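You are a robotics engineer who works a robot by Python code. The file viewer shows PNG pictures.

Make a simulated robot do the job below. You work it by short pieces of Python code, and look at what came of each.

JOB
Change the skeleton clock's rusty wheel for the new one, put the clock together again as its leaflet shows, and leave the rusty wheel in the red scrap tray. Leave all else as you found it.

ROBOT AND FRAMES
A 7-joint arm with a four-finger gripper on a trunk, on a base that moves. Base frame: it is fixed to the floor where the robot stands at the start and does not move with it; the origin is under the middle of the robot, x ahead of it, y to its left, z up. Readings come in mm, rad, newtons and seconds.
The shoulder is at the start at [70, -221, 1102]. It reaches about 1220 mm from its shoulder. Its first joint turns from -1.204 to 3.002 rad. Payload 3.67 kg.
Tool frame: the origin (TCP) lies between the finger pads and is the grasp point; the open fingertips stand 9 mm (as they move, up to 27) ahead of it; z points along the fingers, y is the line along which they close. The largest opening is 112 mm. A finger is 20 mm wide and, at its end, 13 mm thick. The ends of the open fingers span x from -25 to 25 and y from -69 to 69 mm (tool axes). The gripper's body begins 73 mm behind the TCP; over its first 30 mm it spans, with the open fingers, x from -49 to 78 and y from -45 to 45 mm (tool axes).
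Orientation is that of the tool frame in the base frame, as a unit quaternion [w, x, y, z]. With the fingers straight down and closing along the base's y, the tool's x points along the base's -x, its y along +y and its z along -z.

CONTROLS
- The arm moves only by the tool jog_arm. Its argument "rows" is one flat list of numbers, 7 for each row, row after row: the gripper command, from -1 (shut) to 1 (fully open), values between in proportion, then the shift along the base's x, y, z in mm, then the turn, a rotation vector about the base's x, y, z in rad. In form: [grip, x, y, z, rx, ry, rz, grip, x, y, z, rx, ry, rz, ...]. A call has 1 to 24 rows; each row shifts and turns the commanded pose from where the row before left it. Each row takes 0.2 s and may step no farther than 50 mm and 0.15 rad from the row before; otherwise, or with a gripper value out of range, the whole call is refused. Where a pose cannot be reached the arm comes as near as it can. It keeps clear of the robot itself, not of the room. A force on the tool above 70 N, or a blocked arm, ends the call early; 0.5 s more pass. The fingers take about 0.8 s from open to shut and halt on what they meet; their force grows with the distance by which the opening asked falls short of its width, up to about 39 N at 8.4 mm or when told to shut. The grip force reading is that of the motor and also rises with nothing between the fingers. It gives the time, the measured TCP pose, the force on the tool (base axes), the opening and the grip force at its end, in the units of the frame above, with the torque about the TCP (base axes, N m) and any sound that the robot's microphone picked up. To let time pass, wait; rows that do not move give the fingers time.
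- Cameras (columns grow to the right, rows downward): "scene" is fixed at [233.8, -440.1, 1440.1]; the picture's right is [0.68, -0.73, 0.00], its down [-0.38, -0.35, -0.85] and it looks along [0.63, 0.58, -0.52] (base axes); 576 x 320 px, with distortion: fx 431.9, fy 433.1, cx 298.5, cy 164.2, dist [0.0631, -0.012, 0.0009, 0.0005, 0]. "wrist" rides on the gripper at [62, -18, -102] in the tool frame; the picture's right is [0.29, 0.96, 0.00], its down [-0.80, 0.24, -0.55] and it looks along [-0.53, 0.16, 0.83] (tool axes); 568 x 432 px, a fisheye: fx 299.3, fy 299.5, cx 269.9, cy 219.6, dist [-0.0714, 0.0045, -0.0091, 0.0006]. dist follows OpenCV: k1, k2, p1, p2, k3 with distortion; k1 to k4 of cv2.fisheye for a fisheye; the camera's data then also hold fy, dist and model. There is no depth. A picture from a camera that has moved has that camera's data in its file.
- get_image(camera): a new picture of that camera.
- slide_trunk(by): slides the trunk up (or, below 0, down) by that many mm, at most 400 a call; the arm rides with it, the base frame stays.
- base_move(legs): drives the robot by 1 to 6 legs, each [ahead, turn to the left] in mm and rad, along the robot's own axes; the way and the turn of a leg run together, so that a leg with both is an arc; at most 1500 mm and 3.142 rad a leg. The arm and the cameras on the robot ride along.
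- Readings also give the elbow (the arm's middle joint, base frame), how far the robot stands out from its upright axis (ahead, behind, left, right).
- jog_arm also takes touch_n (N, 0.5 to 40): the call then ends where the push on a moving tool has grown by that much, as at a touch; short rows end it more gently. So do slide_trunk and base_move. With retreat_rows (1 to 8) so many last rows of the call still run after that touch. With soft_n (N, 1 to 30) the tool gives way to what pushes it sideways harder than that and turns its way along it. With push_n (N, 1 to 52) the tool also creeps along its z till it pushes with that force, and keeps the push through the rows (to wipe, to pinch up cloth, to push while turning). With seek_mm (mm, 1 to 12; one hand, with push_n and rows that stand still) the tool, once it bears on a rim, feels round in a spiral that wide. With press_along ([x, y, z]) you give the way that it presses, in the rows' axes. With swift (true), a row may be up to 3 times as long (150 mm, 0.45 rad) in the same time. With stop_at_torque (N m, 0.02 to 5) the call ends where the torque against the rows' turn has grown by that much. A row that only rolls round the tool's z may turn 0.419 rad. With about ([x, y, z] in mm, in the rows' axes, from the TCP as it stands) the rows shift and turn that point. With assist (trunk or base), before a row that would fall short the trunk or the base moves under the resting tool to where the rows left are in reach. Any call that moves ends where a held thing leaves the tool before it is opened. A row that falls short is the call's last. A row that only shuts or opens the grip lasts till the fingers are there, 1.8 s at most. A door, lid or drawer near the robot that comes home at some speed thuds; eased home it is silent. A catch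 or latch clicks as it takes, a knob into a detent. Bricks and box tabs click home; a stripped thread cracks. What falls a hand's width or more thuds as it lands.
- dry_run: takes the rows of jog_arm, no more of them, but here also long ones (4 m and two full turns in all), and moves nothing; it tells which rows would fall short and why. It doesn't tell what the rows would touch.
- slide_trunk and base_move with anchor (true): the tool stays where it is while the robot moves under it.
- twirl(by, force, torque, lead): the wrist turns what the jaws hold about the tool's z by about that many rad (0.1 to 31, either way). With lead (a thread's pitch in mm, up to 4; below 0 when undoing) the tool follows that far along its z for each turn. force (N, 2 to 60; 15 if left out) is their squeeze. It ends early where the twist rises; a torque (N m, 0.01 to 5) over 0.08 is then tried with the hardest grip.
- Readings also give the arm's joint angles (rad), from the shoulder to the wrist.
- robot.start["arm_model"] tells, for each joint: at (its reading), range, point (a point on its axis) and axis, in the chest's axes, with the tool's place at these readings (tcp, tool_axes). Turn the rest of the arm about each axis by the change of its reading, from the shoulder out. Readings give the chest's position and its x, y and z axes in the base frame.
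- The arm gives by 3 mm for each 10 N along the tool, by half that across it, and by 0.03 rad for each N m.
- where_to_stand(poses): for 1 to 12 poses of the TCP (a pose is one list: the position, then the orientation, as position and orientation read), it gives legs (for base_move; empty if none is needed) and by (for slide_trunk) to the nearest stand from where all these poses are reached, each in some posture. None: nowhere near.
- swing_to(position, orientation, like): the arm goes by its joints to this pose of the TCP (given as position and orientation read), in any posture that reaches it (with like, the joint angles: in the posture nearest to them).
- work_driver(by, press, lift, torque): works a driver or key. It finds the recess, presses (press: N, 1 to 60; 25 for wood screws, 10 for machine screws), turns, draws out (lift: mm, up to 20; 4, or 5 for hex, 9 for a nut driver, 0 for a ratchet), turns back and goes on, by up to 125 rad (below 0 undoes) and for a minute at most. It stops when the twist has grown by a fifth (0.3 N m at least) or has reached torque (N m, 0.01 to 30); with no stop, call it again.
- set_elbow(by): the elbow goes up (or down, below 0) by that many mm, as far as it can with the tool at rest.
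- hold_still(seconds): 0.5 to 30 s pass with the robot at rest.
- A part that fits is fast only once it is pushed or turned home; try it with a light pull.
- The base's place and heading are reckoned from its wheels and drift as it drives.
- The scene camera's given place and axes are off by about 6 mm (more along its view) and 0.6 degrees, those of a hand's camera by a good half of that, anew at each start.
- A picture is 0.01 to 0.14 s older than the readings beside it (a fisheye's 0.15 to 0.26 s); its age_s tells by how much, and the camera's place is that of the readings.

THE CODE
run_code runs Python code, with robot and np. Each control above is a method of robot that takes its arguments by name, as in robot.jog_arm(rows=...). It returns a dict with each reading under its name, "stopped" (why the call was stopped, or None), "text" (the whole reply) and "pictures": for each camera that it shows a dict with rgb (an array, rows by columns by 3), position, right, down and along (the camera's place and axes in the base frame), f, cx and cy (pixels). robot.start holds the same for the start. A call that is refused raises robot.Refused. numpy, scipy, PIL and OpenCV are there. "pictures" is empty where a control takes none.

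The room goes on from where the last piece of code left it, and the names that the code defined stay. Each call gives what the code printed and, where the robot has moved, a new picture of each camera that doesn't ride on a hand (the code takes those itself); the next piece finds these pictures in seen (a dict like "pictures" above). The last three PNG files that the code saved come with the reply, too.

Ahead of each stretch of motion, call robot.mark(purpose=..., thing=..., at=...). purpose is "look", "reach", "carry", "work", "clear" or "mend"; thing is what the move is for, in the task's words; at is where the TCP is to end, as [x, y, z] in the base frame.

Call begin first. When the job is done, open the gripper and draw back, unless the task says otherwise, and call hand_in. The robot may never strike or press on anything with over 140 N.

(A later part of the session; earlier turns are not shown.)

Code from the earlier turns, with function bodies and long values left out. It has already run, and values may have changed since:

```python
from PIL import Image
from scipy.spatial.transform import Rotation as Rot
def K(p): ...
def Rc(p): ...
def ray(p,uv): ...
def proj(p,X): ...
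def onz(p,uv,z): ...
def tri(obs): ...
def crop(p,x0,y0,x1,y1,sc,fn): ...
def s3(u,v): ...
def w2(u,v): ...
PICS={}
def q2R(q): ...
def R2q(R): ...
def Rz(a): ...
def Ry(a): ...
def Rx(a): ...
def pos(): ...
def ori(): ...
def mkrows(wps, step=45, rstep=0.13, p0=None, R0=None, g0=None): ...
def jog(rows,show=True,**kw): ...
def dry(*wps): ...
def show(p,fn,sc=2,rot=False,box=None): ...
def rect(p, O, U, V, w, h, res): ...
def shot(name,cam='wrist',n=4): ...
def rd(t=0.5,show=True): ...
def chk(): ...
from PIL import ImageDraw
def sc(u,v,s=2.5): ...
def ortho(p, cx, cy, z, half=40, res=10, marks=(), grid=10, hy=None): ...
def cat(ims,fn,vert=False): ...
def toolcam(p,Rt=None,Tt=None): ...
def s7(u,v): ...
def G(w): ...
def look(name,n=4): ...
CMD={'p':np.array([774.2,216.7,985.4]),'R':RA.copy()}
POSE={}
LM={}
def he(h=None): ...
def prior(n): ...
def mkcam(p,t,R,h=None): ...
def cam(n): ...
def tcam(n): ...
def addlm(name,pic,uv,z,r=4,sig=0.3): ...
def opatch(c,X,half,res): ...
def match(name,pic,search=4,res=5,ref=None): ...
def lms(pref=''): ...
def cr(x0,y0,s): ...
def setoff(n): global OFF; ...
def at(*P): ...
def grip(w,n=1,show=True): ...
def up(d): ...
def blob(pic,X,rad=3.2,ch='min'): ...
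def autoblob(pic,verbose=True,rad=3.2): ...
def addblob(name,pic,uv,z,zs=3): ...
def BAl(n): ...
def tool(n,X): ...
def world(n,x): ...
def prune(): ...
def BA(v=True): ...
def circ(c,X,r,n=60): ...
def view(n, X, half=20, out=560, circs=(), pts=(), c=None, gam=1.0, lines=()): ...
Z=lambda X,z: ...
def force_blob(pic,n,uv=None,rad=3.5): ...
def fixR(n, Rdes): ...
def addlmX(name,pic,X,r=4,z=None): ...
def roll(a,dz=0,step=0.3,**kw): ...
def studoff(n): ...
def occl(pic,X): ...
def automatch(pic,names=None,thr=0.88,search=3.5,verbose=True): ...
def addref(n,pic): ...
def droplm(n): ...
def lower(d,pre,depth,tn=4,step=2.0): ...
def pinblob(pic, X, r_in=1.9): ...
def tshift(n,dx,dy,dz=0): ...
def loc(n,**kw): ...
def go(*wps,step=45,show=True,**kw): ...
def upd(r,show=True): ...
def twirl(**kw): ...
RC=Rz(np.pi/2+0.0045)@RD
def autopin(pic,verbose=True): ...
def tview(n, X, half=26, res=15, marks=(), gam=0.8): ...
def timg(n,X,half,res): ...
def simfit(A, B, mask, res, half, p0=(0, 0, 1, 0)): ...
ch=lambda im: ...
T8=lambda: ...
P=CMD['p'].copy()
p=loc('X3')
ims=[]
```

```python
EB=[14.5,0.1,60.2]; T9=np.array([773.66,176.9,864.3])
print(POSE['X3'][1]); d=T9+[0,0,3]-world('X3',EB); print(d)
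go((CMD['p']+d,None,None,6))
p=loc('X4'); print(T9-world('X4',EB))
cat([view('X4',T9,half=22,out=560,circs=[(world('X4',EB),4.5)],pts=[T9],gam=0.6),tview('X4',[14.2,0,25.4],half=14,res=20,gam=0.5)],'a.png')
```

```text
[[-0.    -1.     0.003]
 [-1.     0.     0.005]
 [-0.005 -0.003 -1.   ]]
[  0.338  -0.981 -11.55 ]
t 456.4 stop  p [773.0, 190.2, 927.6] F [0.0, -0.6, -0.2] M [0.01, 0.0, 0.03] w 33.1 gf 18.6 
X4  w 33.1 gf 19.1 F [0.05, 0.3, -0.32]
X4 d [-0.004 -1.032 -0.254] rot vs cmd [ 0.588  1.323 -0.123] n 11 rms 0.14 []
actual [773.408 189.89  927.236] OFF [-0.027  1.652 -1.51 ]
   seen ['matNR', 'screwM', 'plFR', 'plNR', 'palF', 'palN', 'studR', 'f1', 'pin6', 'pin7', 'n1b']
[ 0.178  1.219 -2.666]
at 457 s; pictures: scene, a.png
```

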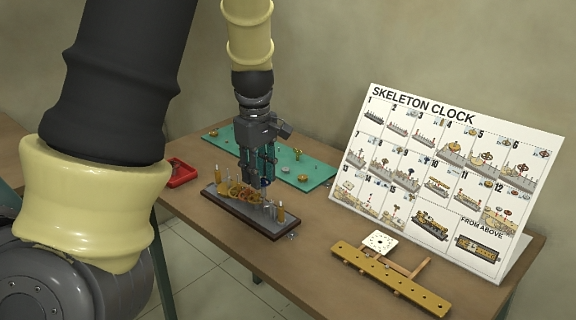

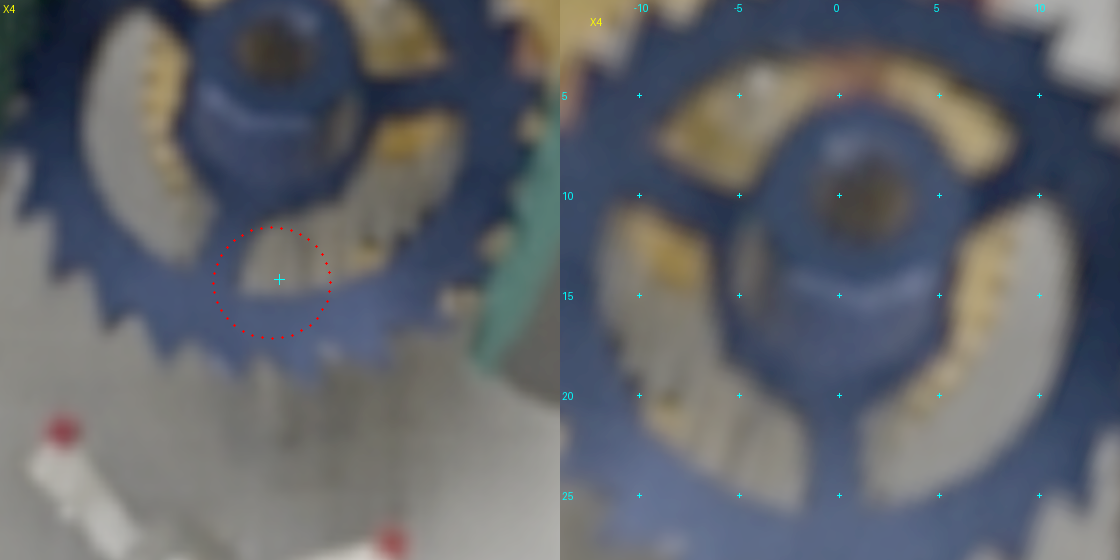

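```python
r=lower([0.15,1.0,-2.67],1.5,9,tn=4,step=1.5)
p=loc('X5'); print(T9-world('X5',EB))
cat([tview('X4',[14.2,0,25.4],half=20,res=14,gam=0.6),tview('X5',[14.2,0,25.4],half=20,res=14,gam=0.6)],'a.png')
```

```text
t 458.8 stop  p [773.5, 190.2, 913.9] F [2.3, 0.2, 1.4] M [-0.04, -0.16, 0.07] w 33.1 gf 18.7 
X5  w 33.1 gf 18.5 F [2.65, -0.01, 0.32]
X5 d [-0.382 -0.076 -0.051] rot vs cmd [ 2.824 -4.611  0.608] n 11 rms 0.11 []
actual [773.391 190.938 914.88 ] OFF [ 0.14   1.605 -0.824]
   seen ['matNR', 'screwM', 'plFR', 'plNR', 'palF', 'palN', 'studR', 'f1', 'pin6', 'pin7', 'n1b']
[-0.173  0.036  9.72 ]
at 459 s; pictures: scene, a.png
```

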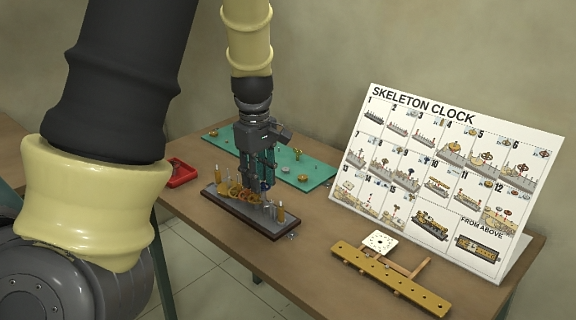

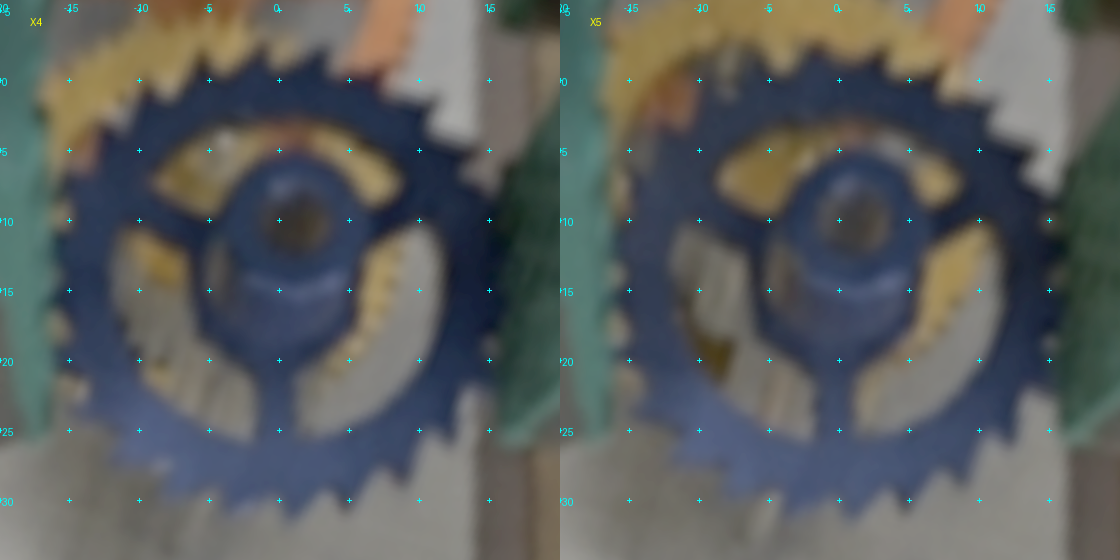

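```python
RE=Rot.from_rotvec([0,-0.018,0]).as_matrix()@CMD['R']
P=CMD['p'].copy()
r=go((P+[0,0,-4],RE,None,2),(P+[0,0.1,-36],None,None,3),touch_n=5)
p=loc('X6'); print(T9-world('X6',EB), world('X6',[14.2,-0.2,25.4]))
cat([tview('X5',[14.2,0,25.4],half=20,res=14,gam=0.6),tview('X6',[14.2,0,25.4],half=20,res=14,gam=0.6)],'a.png')
```

```text
t 462.3 stop  p [772.8, 191.2, 878.4] F [-0.3, -0.2, 0.2] M [0.0, 0.01, 0.0] w 33.1 gf 18.6 
X6  w 33.1 gf 18.7 F [-0.18, -0.8, -0.29]
X6 d [-0.543  0.082 -0.211] rot vs cmd [ 3.091 -0.658 -4.731] n 7 rms 0.25 [('pin7', [-0.5, 0.6])]
actual [773.186 191.059 878.676] OFF [ 0.346  1.584 -0.621]
   seen ['plNR', 'palF', 'palN', 'studR', 'pin6', 'pin7', 'n1b']
[-0.738 -0.095 45.915] [773.902 177.042 853.184]
at 463 s; pictures: scene, a.png
```

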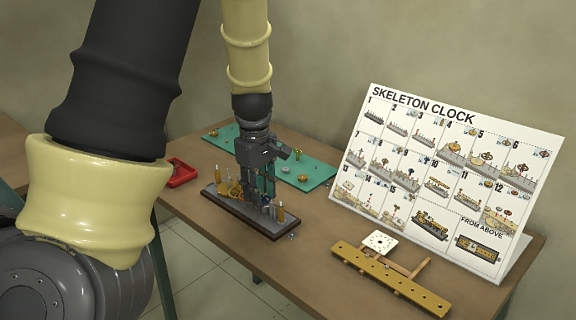

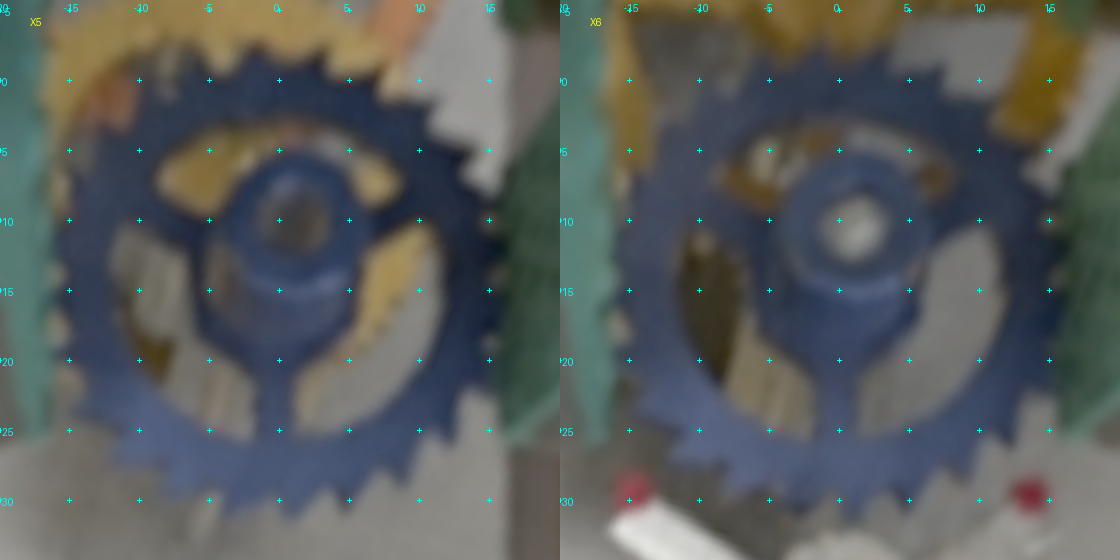

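```python
r=go((up(-6.5),None,None,1.2),touch_n=5)
p=loc('X7'); print(world('X7',[14.2,-0.2,25.4]))
cat([view(n,[773.66,176.9,853],half=24,out=380,gam=0.7) for n in ['E3','E4','X7']],'a.png')
```

```text
t 464.6 stop stopped in row 6: the force on the tool changed by as much as was aske p [772.7, 190.1, 875.1] F [-0.4, 0.0, 1.3] M [-0.07, 0.07, 0.0] w 33.1 gf 18.9 
X7  w 33.1 gf 18.6 F [-0.59, 0.15, 0.94]
X7 d [-0.301  0.513 -0.319] rot vs cmd [-0.702  2.83  -1.174] n 7 rms 0.24 []
actual [773.389 190.836 875.6  ] OFF [-0.689 -0.736 -0.5  ]
   seen ['plNR', 'palF', 'palN', 'studR', 'pin6', 'pin7', 'n1b']
[774.072 176.796 850.119]
at 465 s; pictures: scene, a.png
```

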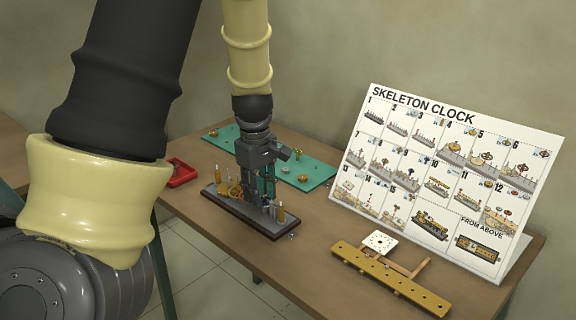

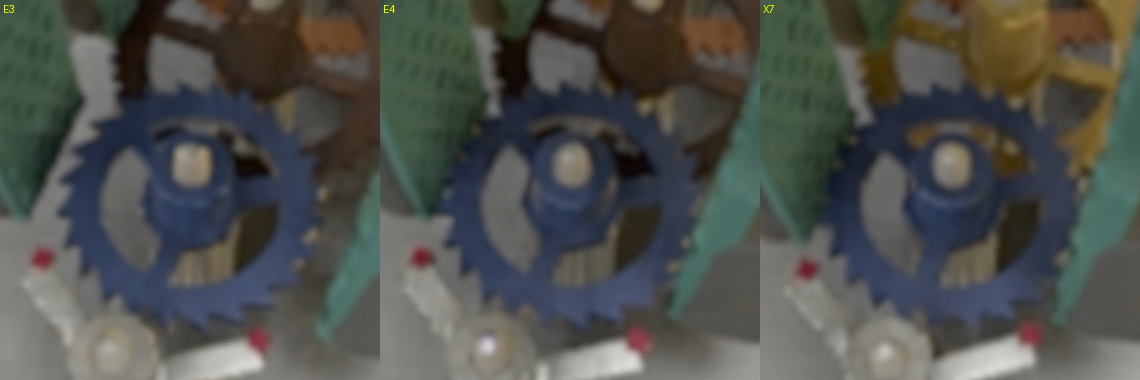

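```python
print(LM['palF'],LM['palN'])
cat([ortho(cam(n),773.66,168,848.3,half=28,res=10,grid=5,marks=[(773.66,176.9,17.4)]) for n in ['E3','X6','X7']],'a.png')
show(PICS['X7'],'b.png',sc=6,box=(200,60,370,210))
```

```text
{'X': array([788.512, 162.68 , 849.705]), 'ref': ('U1', array([264.9,  80.5])), 'r': 2.6, 'on': True, 'z0': 846} {'X': array([759.238, 162.201, 848.797]), 'ref': ('U1', array([313.3,  94.9])), 'r': 2.6, 'on': True, 'z0': 846}
at 465 s; pictures: a.png, b.png
```

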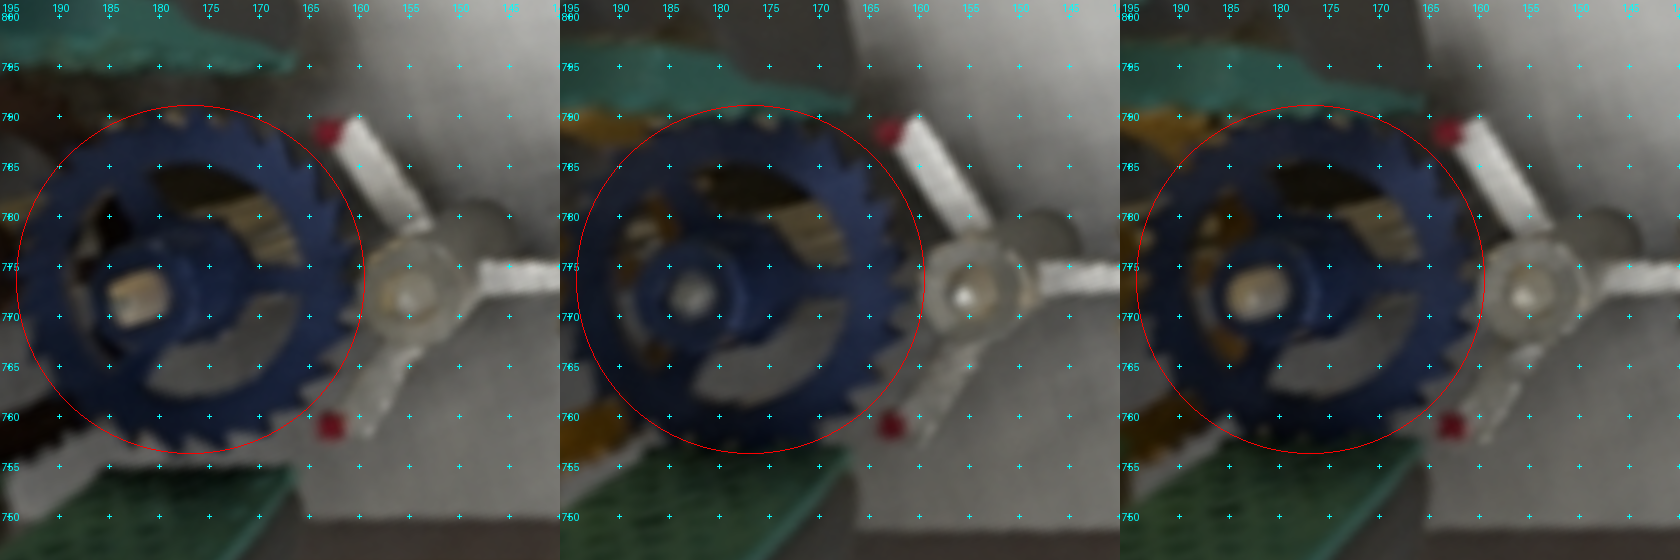

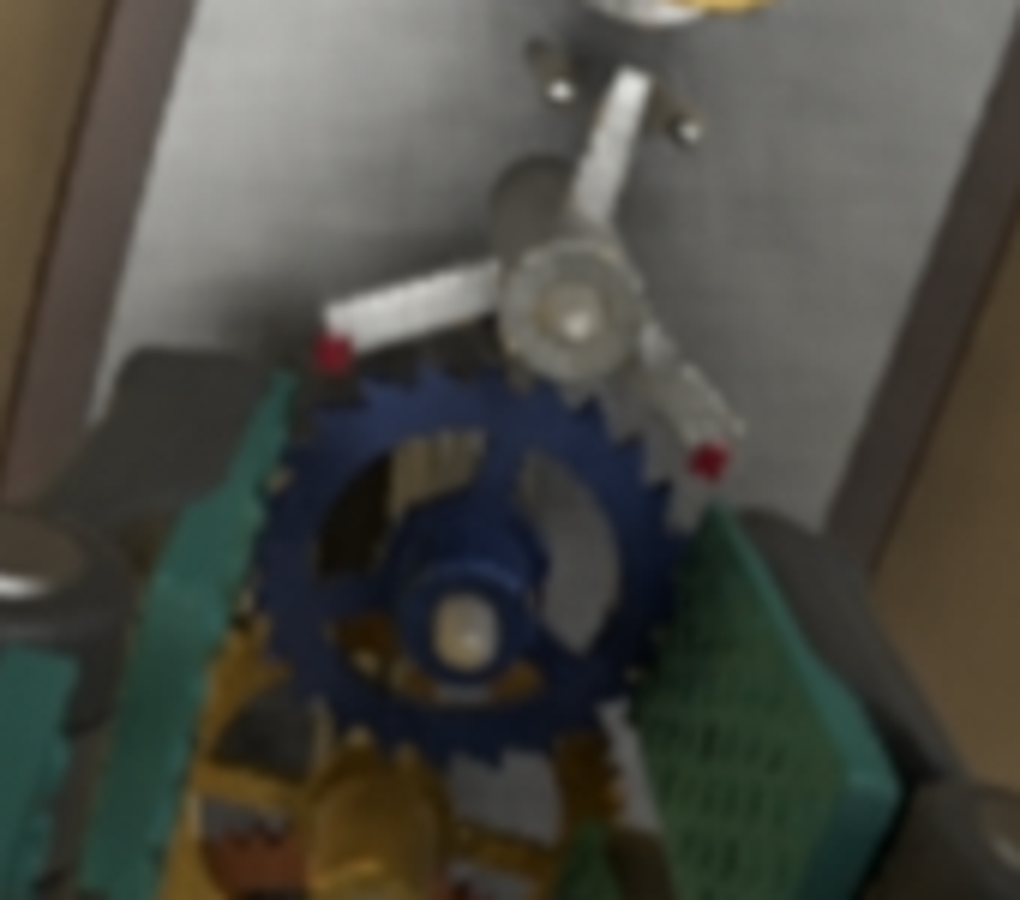

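```python
robot.mark(purpose='clear',thing='blue escape wheel',at=[773.4,190.8,920])
grip(40)
p=loc('X8')
cat([ortho(cam(n),773.66,180,848.3,half=22,res=12,grid=5,marks=[(773.66,176.9,17.4)]) for n in ['E3','X7','X8']],'a.png')
```

```text
t 465.6 stop  p [772.2, 190.7, 875.2] F [-0.3, 0.6, 0.2] M [0.01, 0.0, 0.0] w 40.2 gf 0.0 
X8  w 40.2 gf 0.0 F [0.09, 0.27, 0.08]
X8 d [-0.198  0.514 -0.69 ] rot vs cmd [-0.366  3.178 -1.244] n 7 rms 0.17 []
actual [773.023 191.405 875.141] OFF [-0.323 -1.305 -0.041]
   seen ['plNR', 'palF', 'palN', 'studR', 'pin6', 'pin7', 'n1b']
at 466 s; pictures: scene, a.png
```

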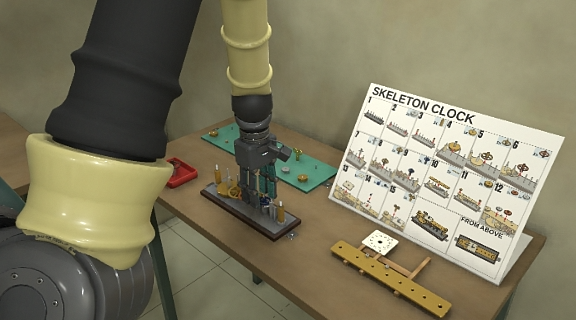

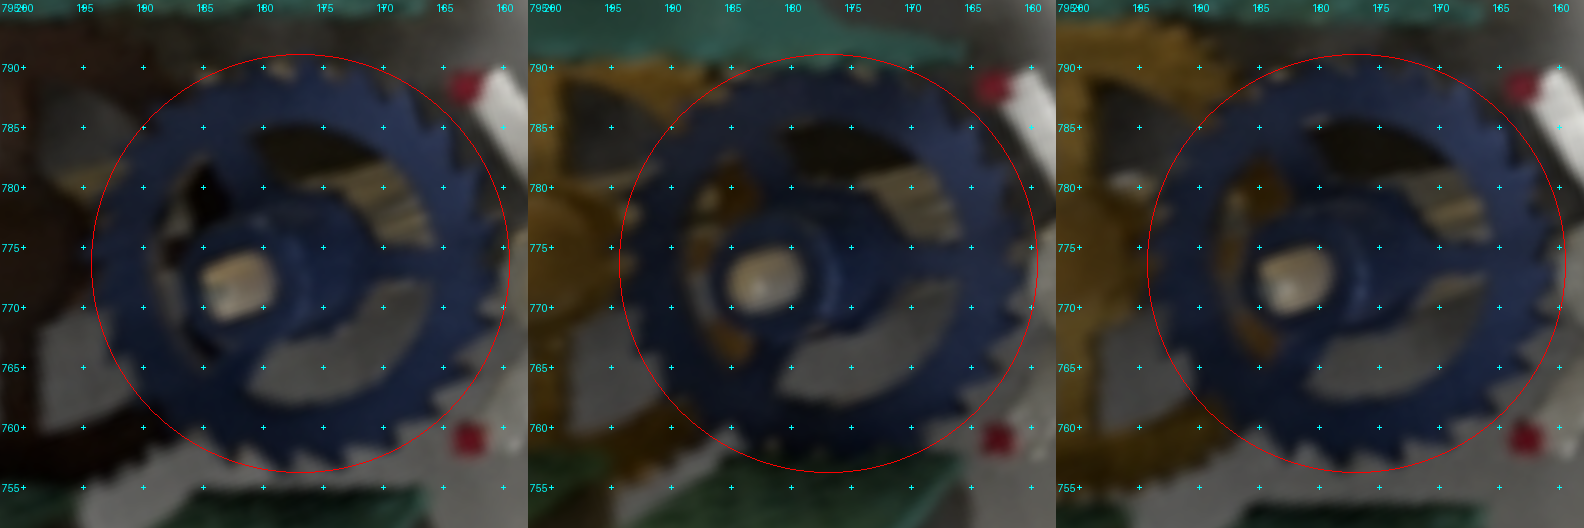

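```python
for n in ['P1','P2','P3','P4','P5','P6','P7','P8']: print(n,POSE[n][0] if n in POSE else None,PICS[n]['w'],PICS[n]['cmd'],Rot.from_matrix(POSE[n][1]@RC.T).as_rotvec()*1000,Rot.from_matrix(PICS[n]['cmdR']@RC.T).as_rotvec()*1000)
RP=PICS['P7']['cmdR'].copy()
P=CMD['p'].copy()
go((P+[0,0,12],None,None,12),(P+[0,0,42],None,None,30))
robot.mark(purpose='reach',thing='top plate',at=[806,-135.7,835.5])
go((at(776,160,925),RP,G(50),35),(at(802,-100,905),None,None,45),(at(806,-135.7,875),None,None,28),(at(806,-135.7,850),None,None,15))
p=loc('Y1'); show(p,'a.png',sc=2)
show(PICS['P8'],'b.png',sc=2)
```

```text
P1 [773.854 232.73  921.091] 51.2 [772.606 235.228 920.103] [ 3.583  0.336 -1.825] [0. 0. 0.]
P2 [772.358 237.602 886.556] 50.3 [772.163 237.687 886.634] [-7.384  1.15  -1.758] [-3.516 -0.572  2.231]
P3 [773.79  236.264 887.509] 40.1 [773.167 236.189 887.134] [-7.589  3.394  0.754] [-3.515 -0.575  4.231]
Traceback (most recent call last):
  File "code114", line 1, in <module>
    for n in ['P1','P2','P3','P4','P5','P6','P7','P8']: print(n,POSE[n][0] if n in POSE else None,PICS[n]['w'],PICS[n]['cmd'],Rot.from_matrix(POSE[n][1]@RC.T).as_rotvec()*1000,Rot.from_matrix(PICS[n]['cmdR']@RC.T).as_rotvec()*1000)
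                                                                                                                                              ~~~~^^^
KeyError: 'P4'
at 466 s; pictures: none, as the robot has not moved
```

```python
for n in ['P1','P2','P3','P4','P5','P6','P7','P8']: print(n,POSE[n][0] if n in POSE else None,PICS[n]['tcp'],PICS[n]['w'],PICS[n]['cmd'],Rot.from_matrix((POSE[n][1] if n in POSE else PICS[n]['R'])@RC.T).as_rotvec()*1000,Rot.from_matrix(PICS[n]['cmdR']@RC.T).as_rotvec()*1000)
cat([Image.fromarray(PICS[n]['rgb']) for n in ['P3','P4','P5']],'a.png')
cat([Image.fromarray(PICS[n]['rgb']) for n in ['P6','P7','P8']],'b.png')
```

```text
P1 [773.854 232.73  921.091] [774.351 233.405 920.338] 51.2 [772.606 235.228 920.103] [ 3.583  0.336 -1.825] [0. 0. 0.]
P2 [772.358 237.602 886.556] [772.389 237.493 886.029] 50.3 [772.163 237.687 886.634] [-7.384  1.15  -1.758] [-3.516 -0.572  2.231]
P3 [773.79  236.264 887.509] [773.122 235.987 888.108] 40.1 [773.167 236.189 887.134] [-7.589  3.394  0.754] [-3.515 -0.575  4.231]
P4 None [774.068 236.079 893.972] 40.1 [773.167 236.189 893.134] [-4.937  4.356  1.737] [-3.515 -0.575  4.231]
P5 [773.661 236.952 920.614] [774.049 237.551 921.311] 40.1 [772.767 236.189 920.134] [-7.46   2.93  -0.634] [-3.515 -0.575  4.231]
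P6 None [ 805.608 -132.229  867.917] 40.1 [ 806. -135.  868.] [-8.22   1.623  0.8  ] [-3.515 -0.575  4.231]
P7 None [ 806.24  -134.91   835.698] 40.1 [ 804.8 -136.1  836. ] [-7.334  2.431 -1.065] [-7.082  4.227  1.158]
P8 None [ 807.356 -135.323  835.056] 50.2 [ 804.8 -136.1  836. ] [-6.372  2.865 -0.407] [-7.082  4.227  1.158]
at 466 s; pictures: a.png, b.png
```

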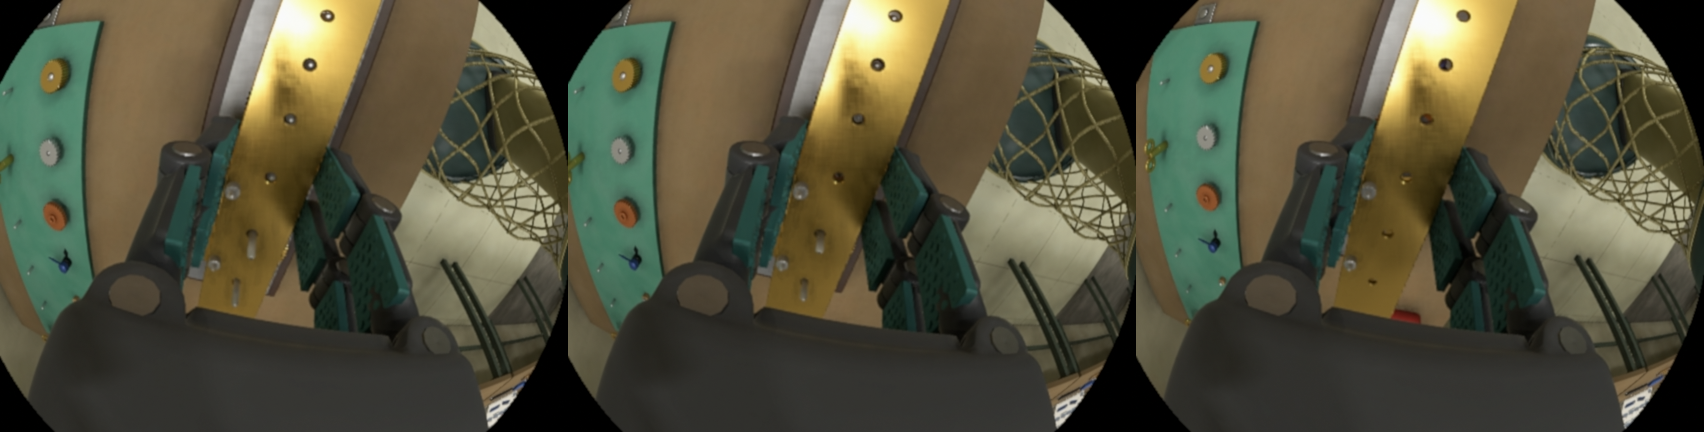

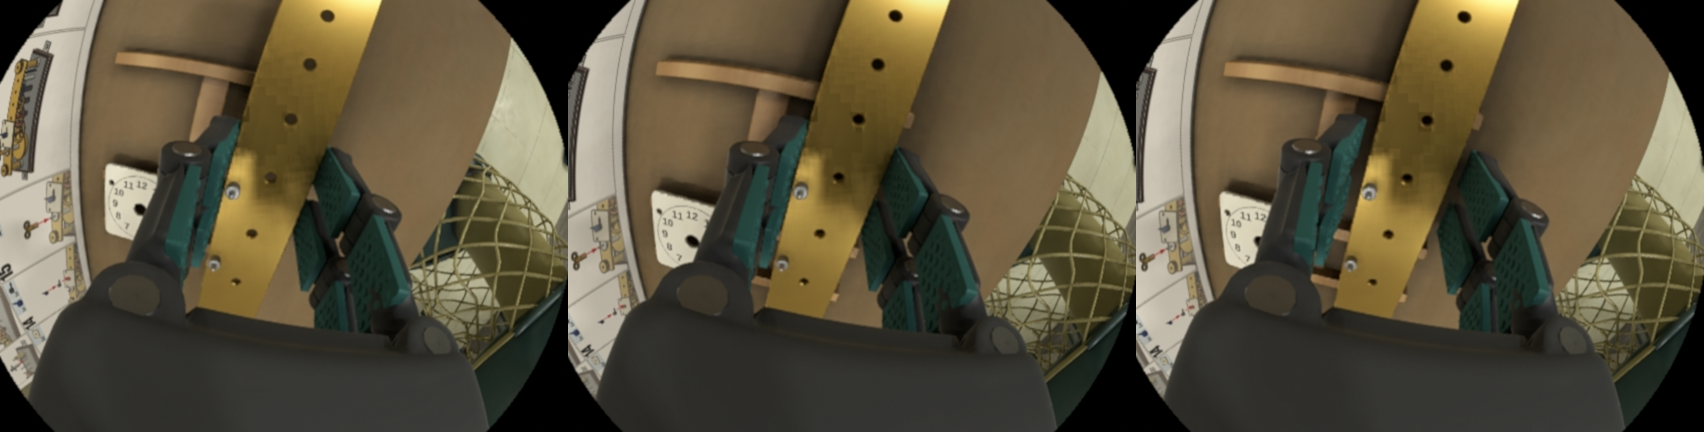

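```python
RP=PICS['P5']['cmdR'].copy()
P=CMD['p'].copy()
go((P+[0,0,12],None,None,12),(P+[0,0,42],None,None,30))
robot.mark(purpose='reach',thing='top plate',at=[806,-135.2,835.5])
go((np.array([776,160,925.]),RP,G(50),35),(np.array([802,-100,905.]),None,None,45),(np.array([805.5,-135.7,875.]),None,None,28),(np.array([805.5,-135.7,850.]),None,None,15))
p=look('Y1'); show(p,'a.png',sc=2)
cat([ortho(cam('P8') if 'P8' in POSE else PICS['P8'],806,-150,811.5,half=40,hy=70,res=6),ortho(PICS['Y1'],806,-150,811.5,half=40,hy=70,res=6)],'b.png')
```

```text
t 467.0 stop  p [773.1, 190.2, 915.7] F [0.3, -0.4, 0.0] M [0.0, 0.02, 0.04] w 40.2 gf 0.2 
t 469.7 stop  p [805.9, -135.4, 849.4] F [-0.5, -0.3, 0.0] M [0.0, 0.01, 0.01] w 50.0 gf 0.1 
Y1 read [ 805.8 -135.1  849.8] cam [ 806.217 -134.142  851.267] cmd [ 805.5 -135.7  850. ] w 50.0 gf 0.0 F [0.17, -0.22, 0.37] dR [0.002 0.002 0.005] [0.001 0.002 0.001]
at 470 s; pictures: scene, a.png, b.png
```

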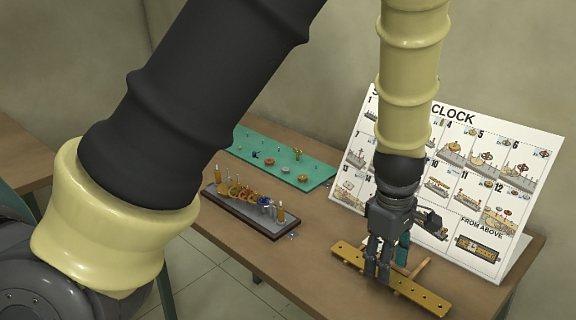

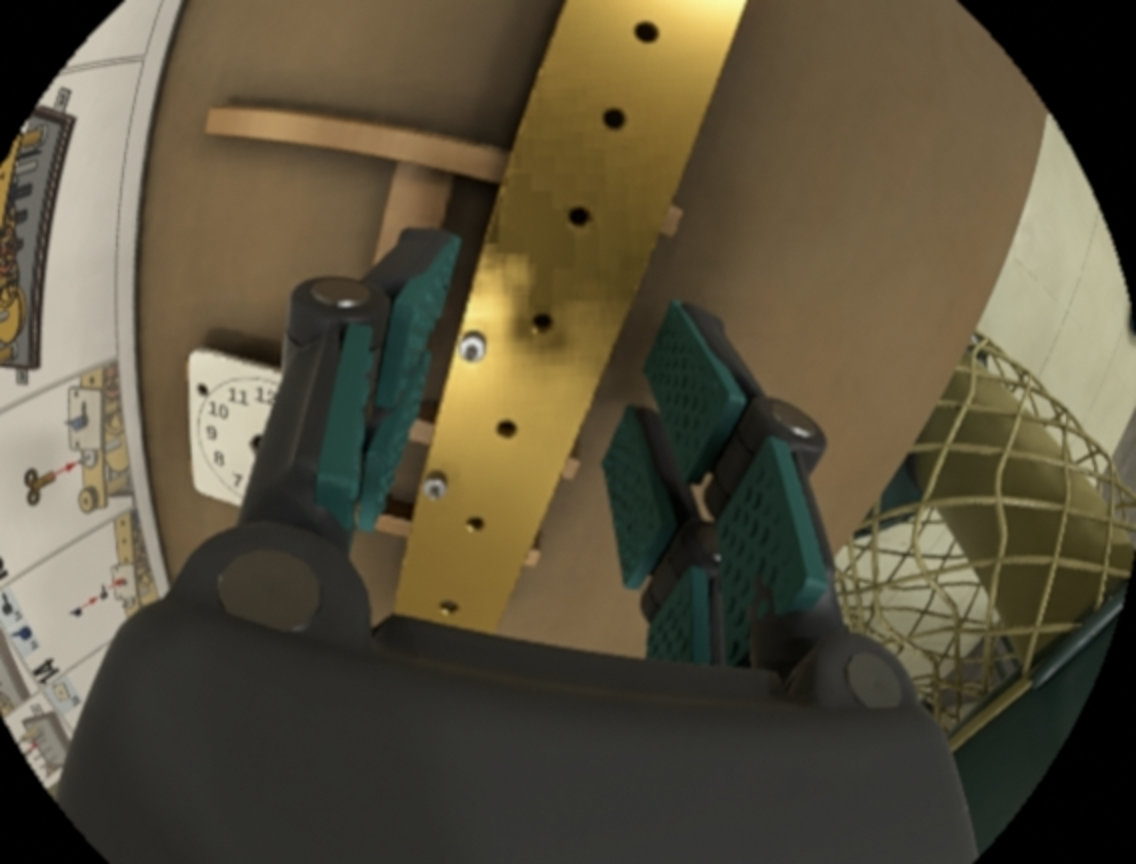

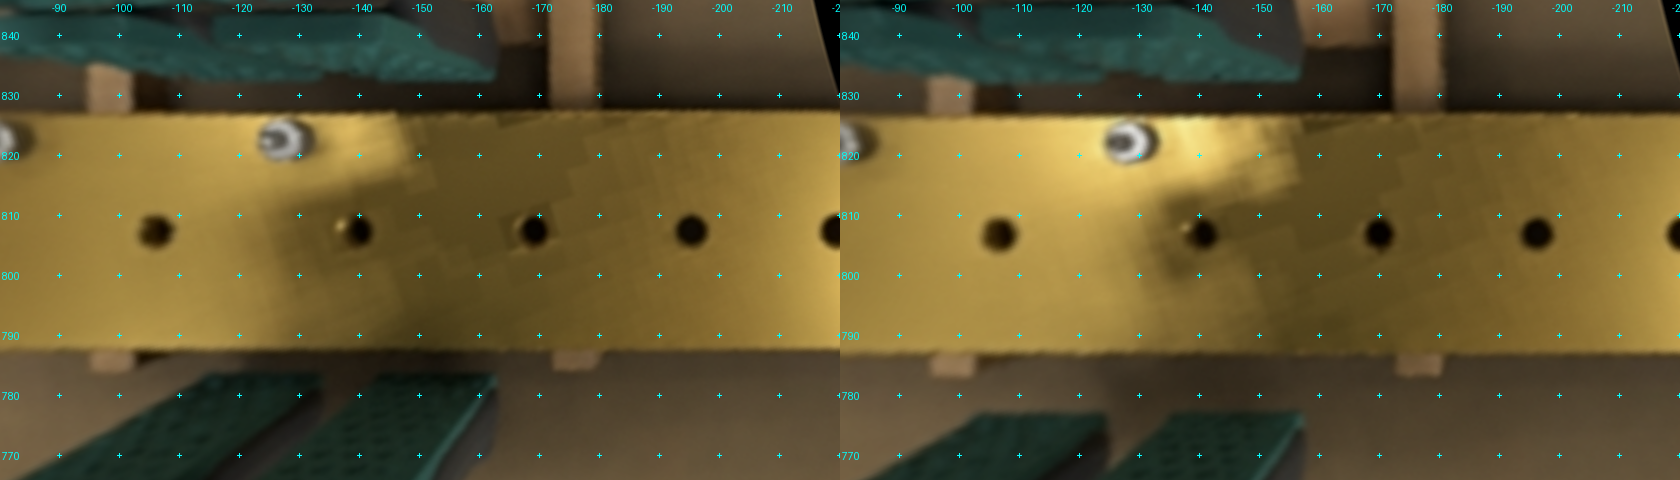

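```python
P=CMD['p'].copy()
go((P+[0.5,-0.7,-9],None,None,9),(P+[0.5,-0.7,-14.8],None,None,3),touch_n=5)
grip(33)
p=look('Y2')
def plv(n,z=24.0,res=7): 
    arr=rect(tcam(n),[-80,-30,z],[1,0,0],[0,1,0],190,60,res); im=Image.fromarray(arr); d=ImageDraw.Draw(im)
    for x in range(-80,110,10):
        d.text(((x+80)*res-6,2),str(x),fill=(0,255,255))
        for y in (-20,0,20): u,v=(x+80)*res-.5,(y+30)*res-.5; d.line([u-3,v,u+3,v],fill=(0,255,255)); d.line([u,v-3,u,v+3],fill=(0,255,255))
    d.text((3,20),n,fill=(255,255,0)); return im
cat([plv('P5'),plv('Y2')],'a.png',vert=True)
```

```text
t 471.3 stop  p [806.4, -134.0, 835.0] F [0.4, -0.1, 0.3] M [0.01, 0.03, 0.0] w 50.0 gf 0.0 
t 472.1 stop  p [805.9, -135.8, 834.9] F [-0.2, -0.3, -0.2] M [0.03, 0.05, -0.03] w 40.0 gf 31.1 
Y2 read [ 805.9 -135.8  834.8] cam [ 806.819 -135.496  836.92 ] cmd [ 806.  -136.4  835.2] w 40.0 gf 31.4 F [-0.19, -0.14, 0.14] dR [0.002 0.005 0.003] [-0.     0.003 -0.001]
at 473 s; pictures: scene, a.png
```

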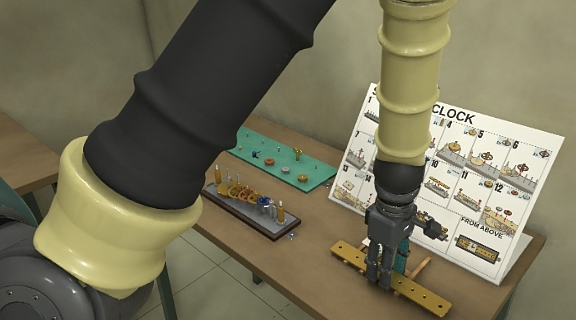

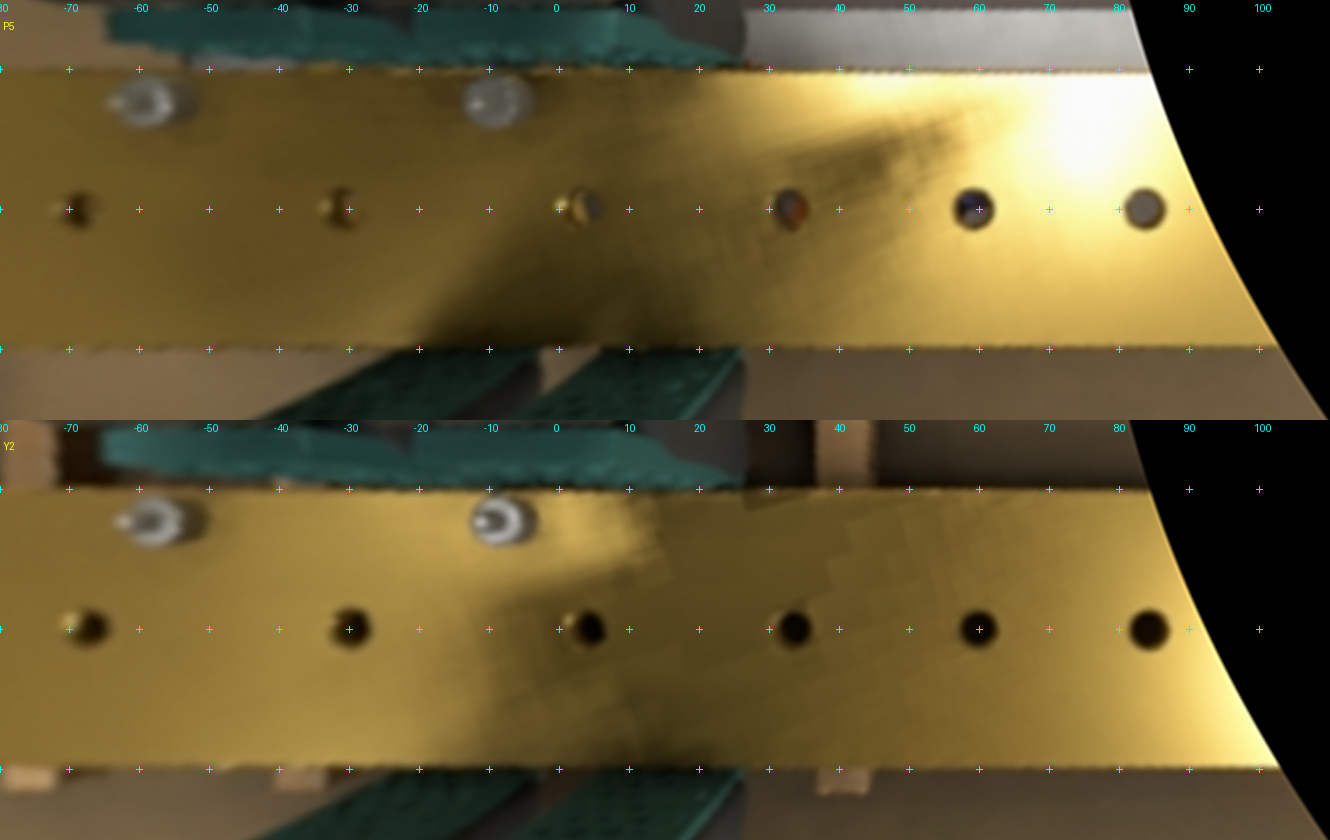

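```python
robot.mark(purpose='carry',thing='top plate',at=[773.4,236.9,887.4])
P=CMD['p'].copy()
RPD=Rot.from_rotvec([-0.004,0.0025,0.0007]).as_matrix()@RC
RPc=Rot.from_rotvec([-0.001,0.0,0.0025]).as_matrix()@RC
go((P+[0,0,10],None,None,10),(P+[0,0,45],None,None,20),(np.array([802,-95,922.]),RPc,None,35),(np.array([795,-30,932.]),None,None,40),(np.array([776,205,932.]),None,None,42),(np.array([773.2,236.2,926.]),None,None,17),(np.array([773.2,236.2,919.]),None,None,7))
for k in ['palF','palN','studR','pin6','pin7','pin8','pin9']: LM[k]['on']=False
p=loc('Y3'); show(p,'b.png',sc=2)
print(Rot.from_matrix(POSE['Y3'][1]@RC.T).as_rotvec()*1000)
cat([plv('P5'),plv('Y3')],'a.png',vert=True)
```

```text
t 476.3 stop  p [772.8, 238.8, 919.4] F [-0.3, -0.9, -3.2] M [0.01, 0.01, 0.01] w 40.0 gf 31.6 
Y3  w 40.0 gf 31.4 F [-0.34, 0.36, -3.08]
Y3 d [-0.018 -0.467 -0.146] rot vs cmd [-1.225  2.019  2.242] n 2 rms 0.07 []
actual [773.412 237.924 919.659] OFF [-0.212 -1.724 -0.659]
   seen ['f4', 'n1b']
[-2.222  2.02   4.743]
at 477 s; pictures: scene, b.png, a.png
```

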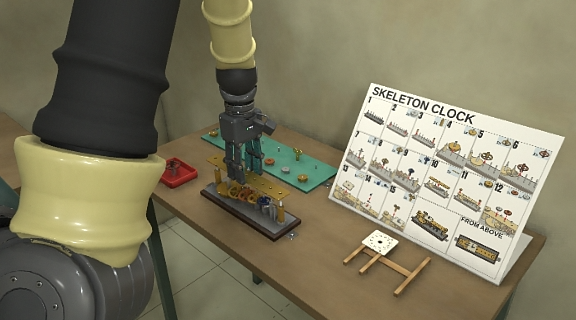

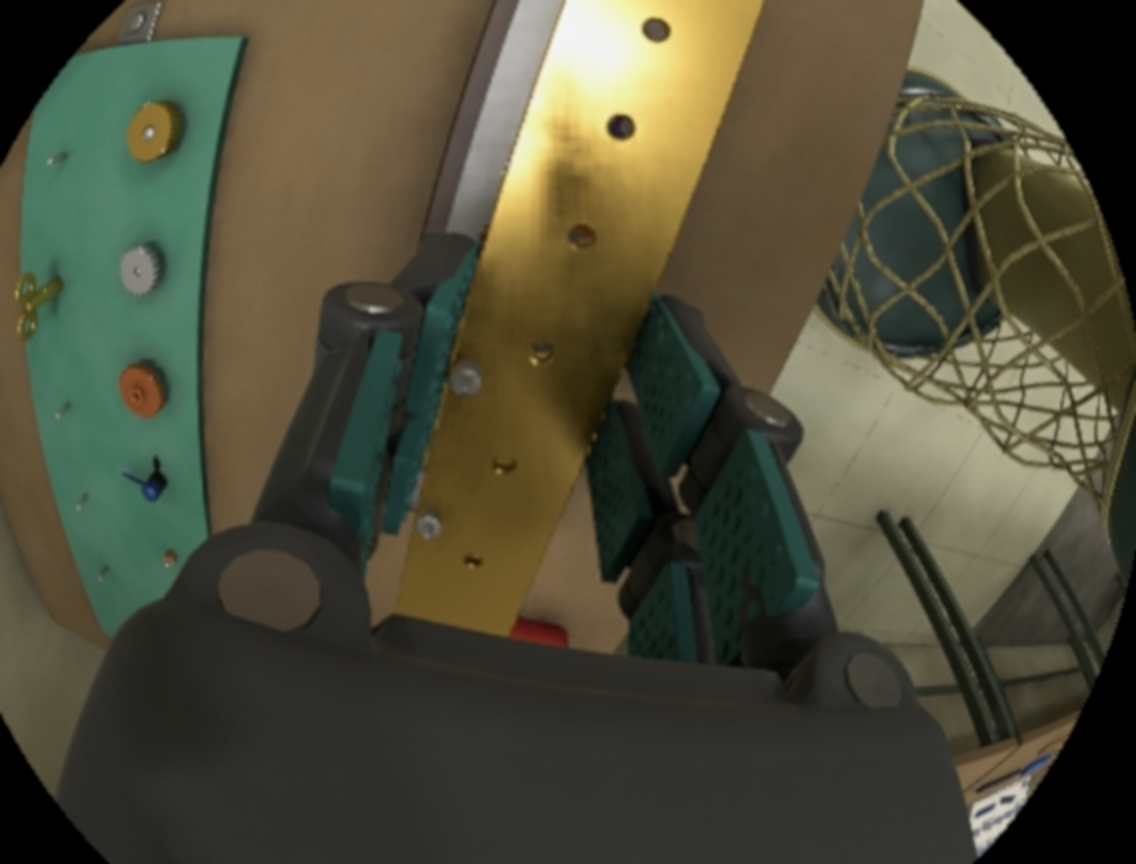

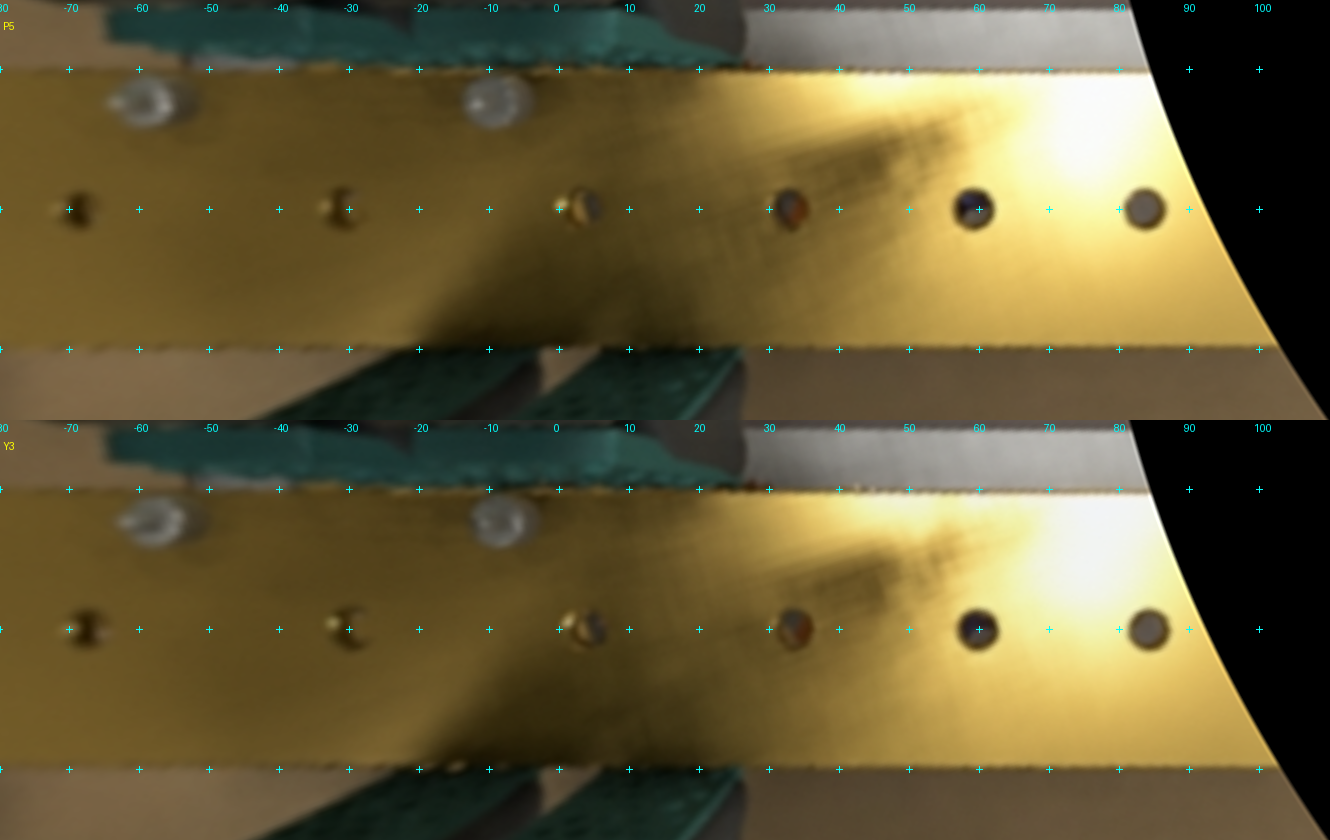

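```python
POSE.setdefault('P4',prior('P4'))
new={'pRat':([942.6,276,816.5],14),'pHour':([943,338.9,816],17),'pNut':([943.1,212.6,818.5],15),'pHand':([942.6,402,812],12),'pKey':([1012.7,296.4,836],14),'pMat':([913.4,171.4,804.6],10),'pTab':([983.3,159.5,801],12),'pN5':([941.3,464.4,812],8),'pF1':([1013,226.4,815],9)}
for k,(X,r) in new.items(): addlmX(k,'P5',X,r=r)
for n in ['P3','P4','Y3','V6','V5','X4','X5','U5','U2','P2','V8']:
    if n not in POSE: POSE[n]=prior(n)
    automatch(n,names=list(new),thr=0.85)
BA(False)
for n in ['P3','P4','P5','Y3']:
    BAl(n); print('   ',POSE[n][0],Rot.from_matrix(POSE[n][1]@RC.T).as_rotvec()*1000)
lms('p')
```

```text
P3 pRat 0.99 [0.2 0. ]; pHour 0.99 [0.2 0. ]; pNut 0.99 [ 0.1 -0. ]; pMat 0.99 [ 0. -0.]
P4 pRat 0.99 [0.5 0.2]; pHour 0.99 [0.5 0.2]; pNut 0.99 [ 0.5 -0.1]; pMat 0.99 [ 0.3 -0.1]; pF1 0.97 [1.2 0.1]
Y3 pRat 0.99 [0.1 0.1]; pHour 0.99 [0.1 0.1]; pNut 0.99 [0. 0.]; pHand 1.00 [0.2 0.3]; pKey 0.94 [0.6 0.4]; pMat 1.00 [0.  0.1]; pTab 0.85 [0.1 0.6]; pF1 0.99 [0.  0.1]
V6 pRat 0.98 [ 0.1 -0. ]; pHour 0.99 [ 0.1 -0.1]; pNut 0.97 [ 0.1 -0.3]; pKey 0.91 [-0.1 -0.2]; pMat 0.99 [0.1 0. ]; pTab 0.92 [ 0.5 -0. ]; pF1 0.92 [0.4 0.3]
V5 pRat 0.98 [ 0.2 -0.1]; pHour 0.99 [ 0.1 -0.2]; pNut 0.97 [ 0.2 -0.3]; pKey 0.91 [-0.3 -0.7]; pMat 0.98 [ 0.3 -0. ]; pTab 0.93 [0.8 0.1]; pF1 0.91 [0.6 0.2]
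X4 pRat 0.97 [0.2 0.1]; pHour 0.99 [ 0.3 -0.2]; pNut 0.94 [ 0.2 -0.4]; pKey 0.89 [-0.   0.1]; pMat 0.98 [ 0.2 -0.1]; pTab 0.92 [ 0.6 -0. ]
X5 pRat 0.97 [0.4 0.2]; pHour 0.98 [0.5 0. ]; pNut 0.95 [ 0.2 -0.4]; pKey 0.92 [ 0.3 -0.3]; pMat 0.98 [0.2 0. ]; pTab 0.91 [0.5 0. ]; pF1 0.87 [0.8 0.7]
U5 pRat 0.98 [0.4 0.2]; pHour 0.99 [ 0.2 -0.1]; pNut 0.98 [ 0.4 -0.3]; pKey 0.92 [-0.4 -0.7]; pMat 0.99 [0.3 0. ]; pTab 0.92 [0.9 0. ]; pF1 0.93 [0.3 0.3]
U2 pRat 0.96 [0.2 0.2]; pHour 0.97 [0.2 0.1]; pNut 0.95 [ 0.  -0.2]; pMat 0.98 [-0.2  0.1]; pTab 0.90 [0.3 0.2]
P2 pRat 0.99 [ 0.1 -0.1]; pHour 0.99 [ 0.1 -0. ]; pNut 0.99 [ 0.  -0.1]; pMat 0.99 [-0.1  0. ]
V8 pRat 0.96 [0.3 0.1]; pHour 0.96 [0.4 0.1]; pNut 0.94 [ 0.1 -0.3]; pMat 0.97 [-0.2  0. ]
HE [-0.512  0.165 -0.287] [-0.572 -3.503 -1.09 ] EXT {36.4: 27.6, 112.2: 9.9, 24.5: 27.6, 69.9: 23.7}
HE [-0.512  0.165 -0.287] [-0.572 -3.503 -1.09 ] EXT {36.4: 27.6, 112.2: 9.9, 24.5: 27.6, 69.9: 23.7}
P3 d [ 1.084  0.379 -0.284] rot vs cmd [-4.038  3.907 -3.559] n 10 rms 0.12 []
    [773.794 236.272 887.521] [-7.545  3.346  0.68 ]
HE [-0.512  0.165 -0.287] [-0.572 -3.503 -1.09 ] EXT {36.4: 27.6, 112.2: 9.9, 24.5: 27.6, 69.9: 23.7}
P4 d [ 0.014  0.096 -0.284] rot vs cmd [-3.189  4.443 -2.774] n 4 rms 0.05 []
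    [774.048 235.735 892.602] [-6.695  3.88   1.465]
HE [-0.512  0.165 -0.287] [-0.572 -3.503 -1.09 ] EXT {36.4: 27.6, 112.2: 9.9, 24.5: 27.6, 69.9: 23.7}
P5 d [ 0.348 -0.52  -0.077] rot vs cmd [-4.091  3.253 -4.809] n 12 rms 0.07 []
    [773.773 236.955 920.628] [-7.6    2.695 -0.571]
HE [-0.512  0.165 -0.287] [-0.572 -3.503 -1.09 ] EXT {36.4: 27.6, 112.2: 9.9, 24.5: 27.6, 69.9: 23.7}
Y3 d [ 0.164 -0.507 -0.247] rot vs cmd [-1.229  2.296  2.306] n 8 rms 0.10 []
    [773.594 237.884 919.558] [-2.226  2.296  4.807]
plFR [810.5  106.82 813.48] 12 | plNR [737.93 107.68 813.18] 35 | plNL [736.31 362.87 812.36] 15 | plFL [808.42 363.24 813.14] 16 | pin6 [773.36 232.82 863.7 ] 47 | pin8 [773.56 203.41 863.68] 41 | pin9 [773.73 176.94 863.73] 28 | pin7 [773.87 152.43 863.73] 26 | palF [788.52 162.65 849.83] 22 | palN [759.23 162.19 848.84] 22 | pRat [942.54 275.85 816.84] 12 | pHour [943.23 338.91 815.98] 12 | pNut [944.06 212.73 817.51] 12 | pHand [942.76 402.02 812.03] 2 | pKey [1014.06  297.12  834.88] 7 | pMat [913.74 171.44 804.15] 12 | pTab [983.34 159.47 801.39] 3 | pN5 [941.42 464.4  812.  ] 1 | pF1 [1011.04  225.88  817.21] 5 |
at 477 s; pictures: none, as the robot has not moved
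```

```python
PT=np.array([773.35,236.9,887.4])
def perr(n):
    e=PT-POSE[n][0]; w=Rot.from_matrix(RPD@POSE[n][1].T).as_rotvec(); print('err',e,w*1000); return e,w
e,w=perr('Y3')
go((CMD['p']+[0.75*e[0],0.75*e[1],-4.8],Rot.from_rotvec(0.8*w).as_matrix()@CMD['R'],None,3))
p=loc('Y4'); perr('Y4')
```

```text
err [ -0.244  -0.984 -32.158] [-1.779  0.195 -4.105]
t 477.4 stop  p [772.6, 236.4, 914.9] F [0.9, 0.2, -3.6] M [0.02, -0.01, 0.02] w 40.0 gf 31.2 
Y4  w 40.0 gf 31.0 F [0.18, 0.01, -3.22]
Y4 d [-0.156  0.016  0.131] rot vs cmd [ 0.094  1.208 -2.017] n 8 rms 0.11 []
actual [773.755 236.855 914.93 ] OFF [-0.738 -1.393 -0.73 ]
   seen ['pRat', 'pHour', 'pNut', 'pHand', 'pKey', 'pMat', 'f4', 'n1b']
err [ -0.405   0.045 -27.53 ] [-1.666  1.137  3.499]
at 478 s; pictures: scene
```

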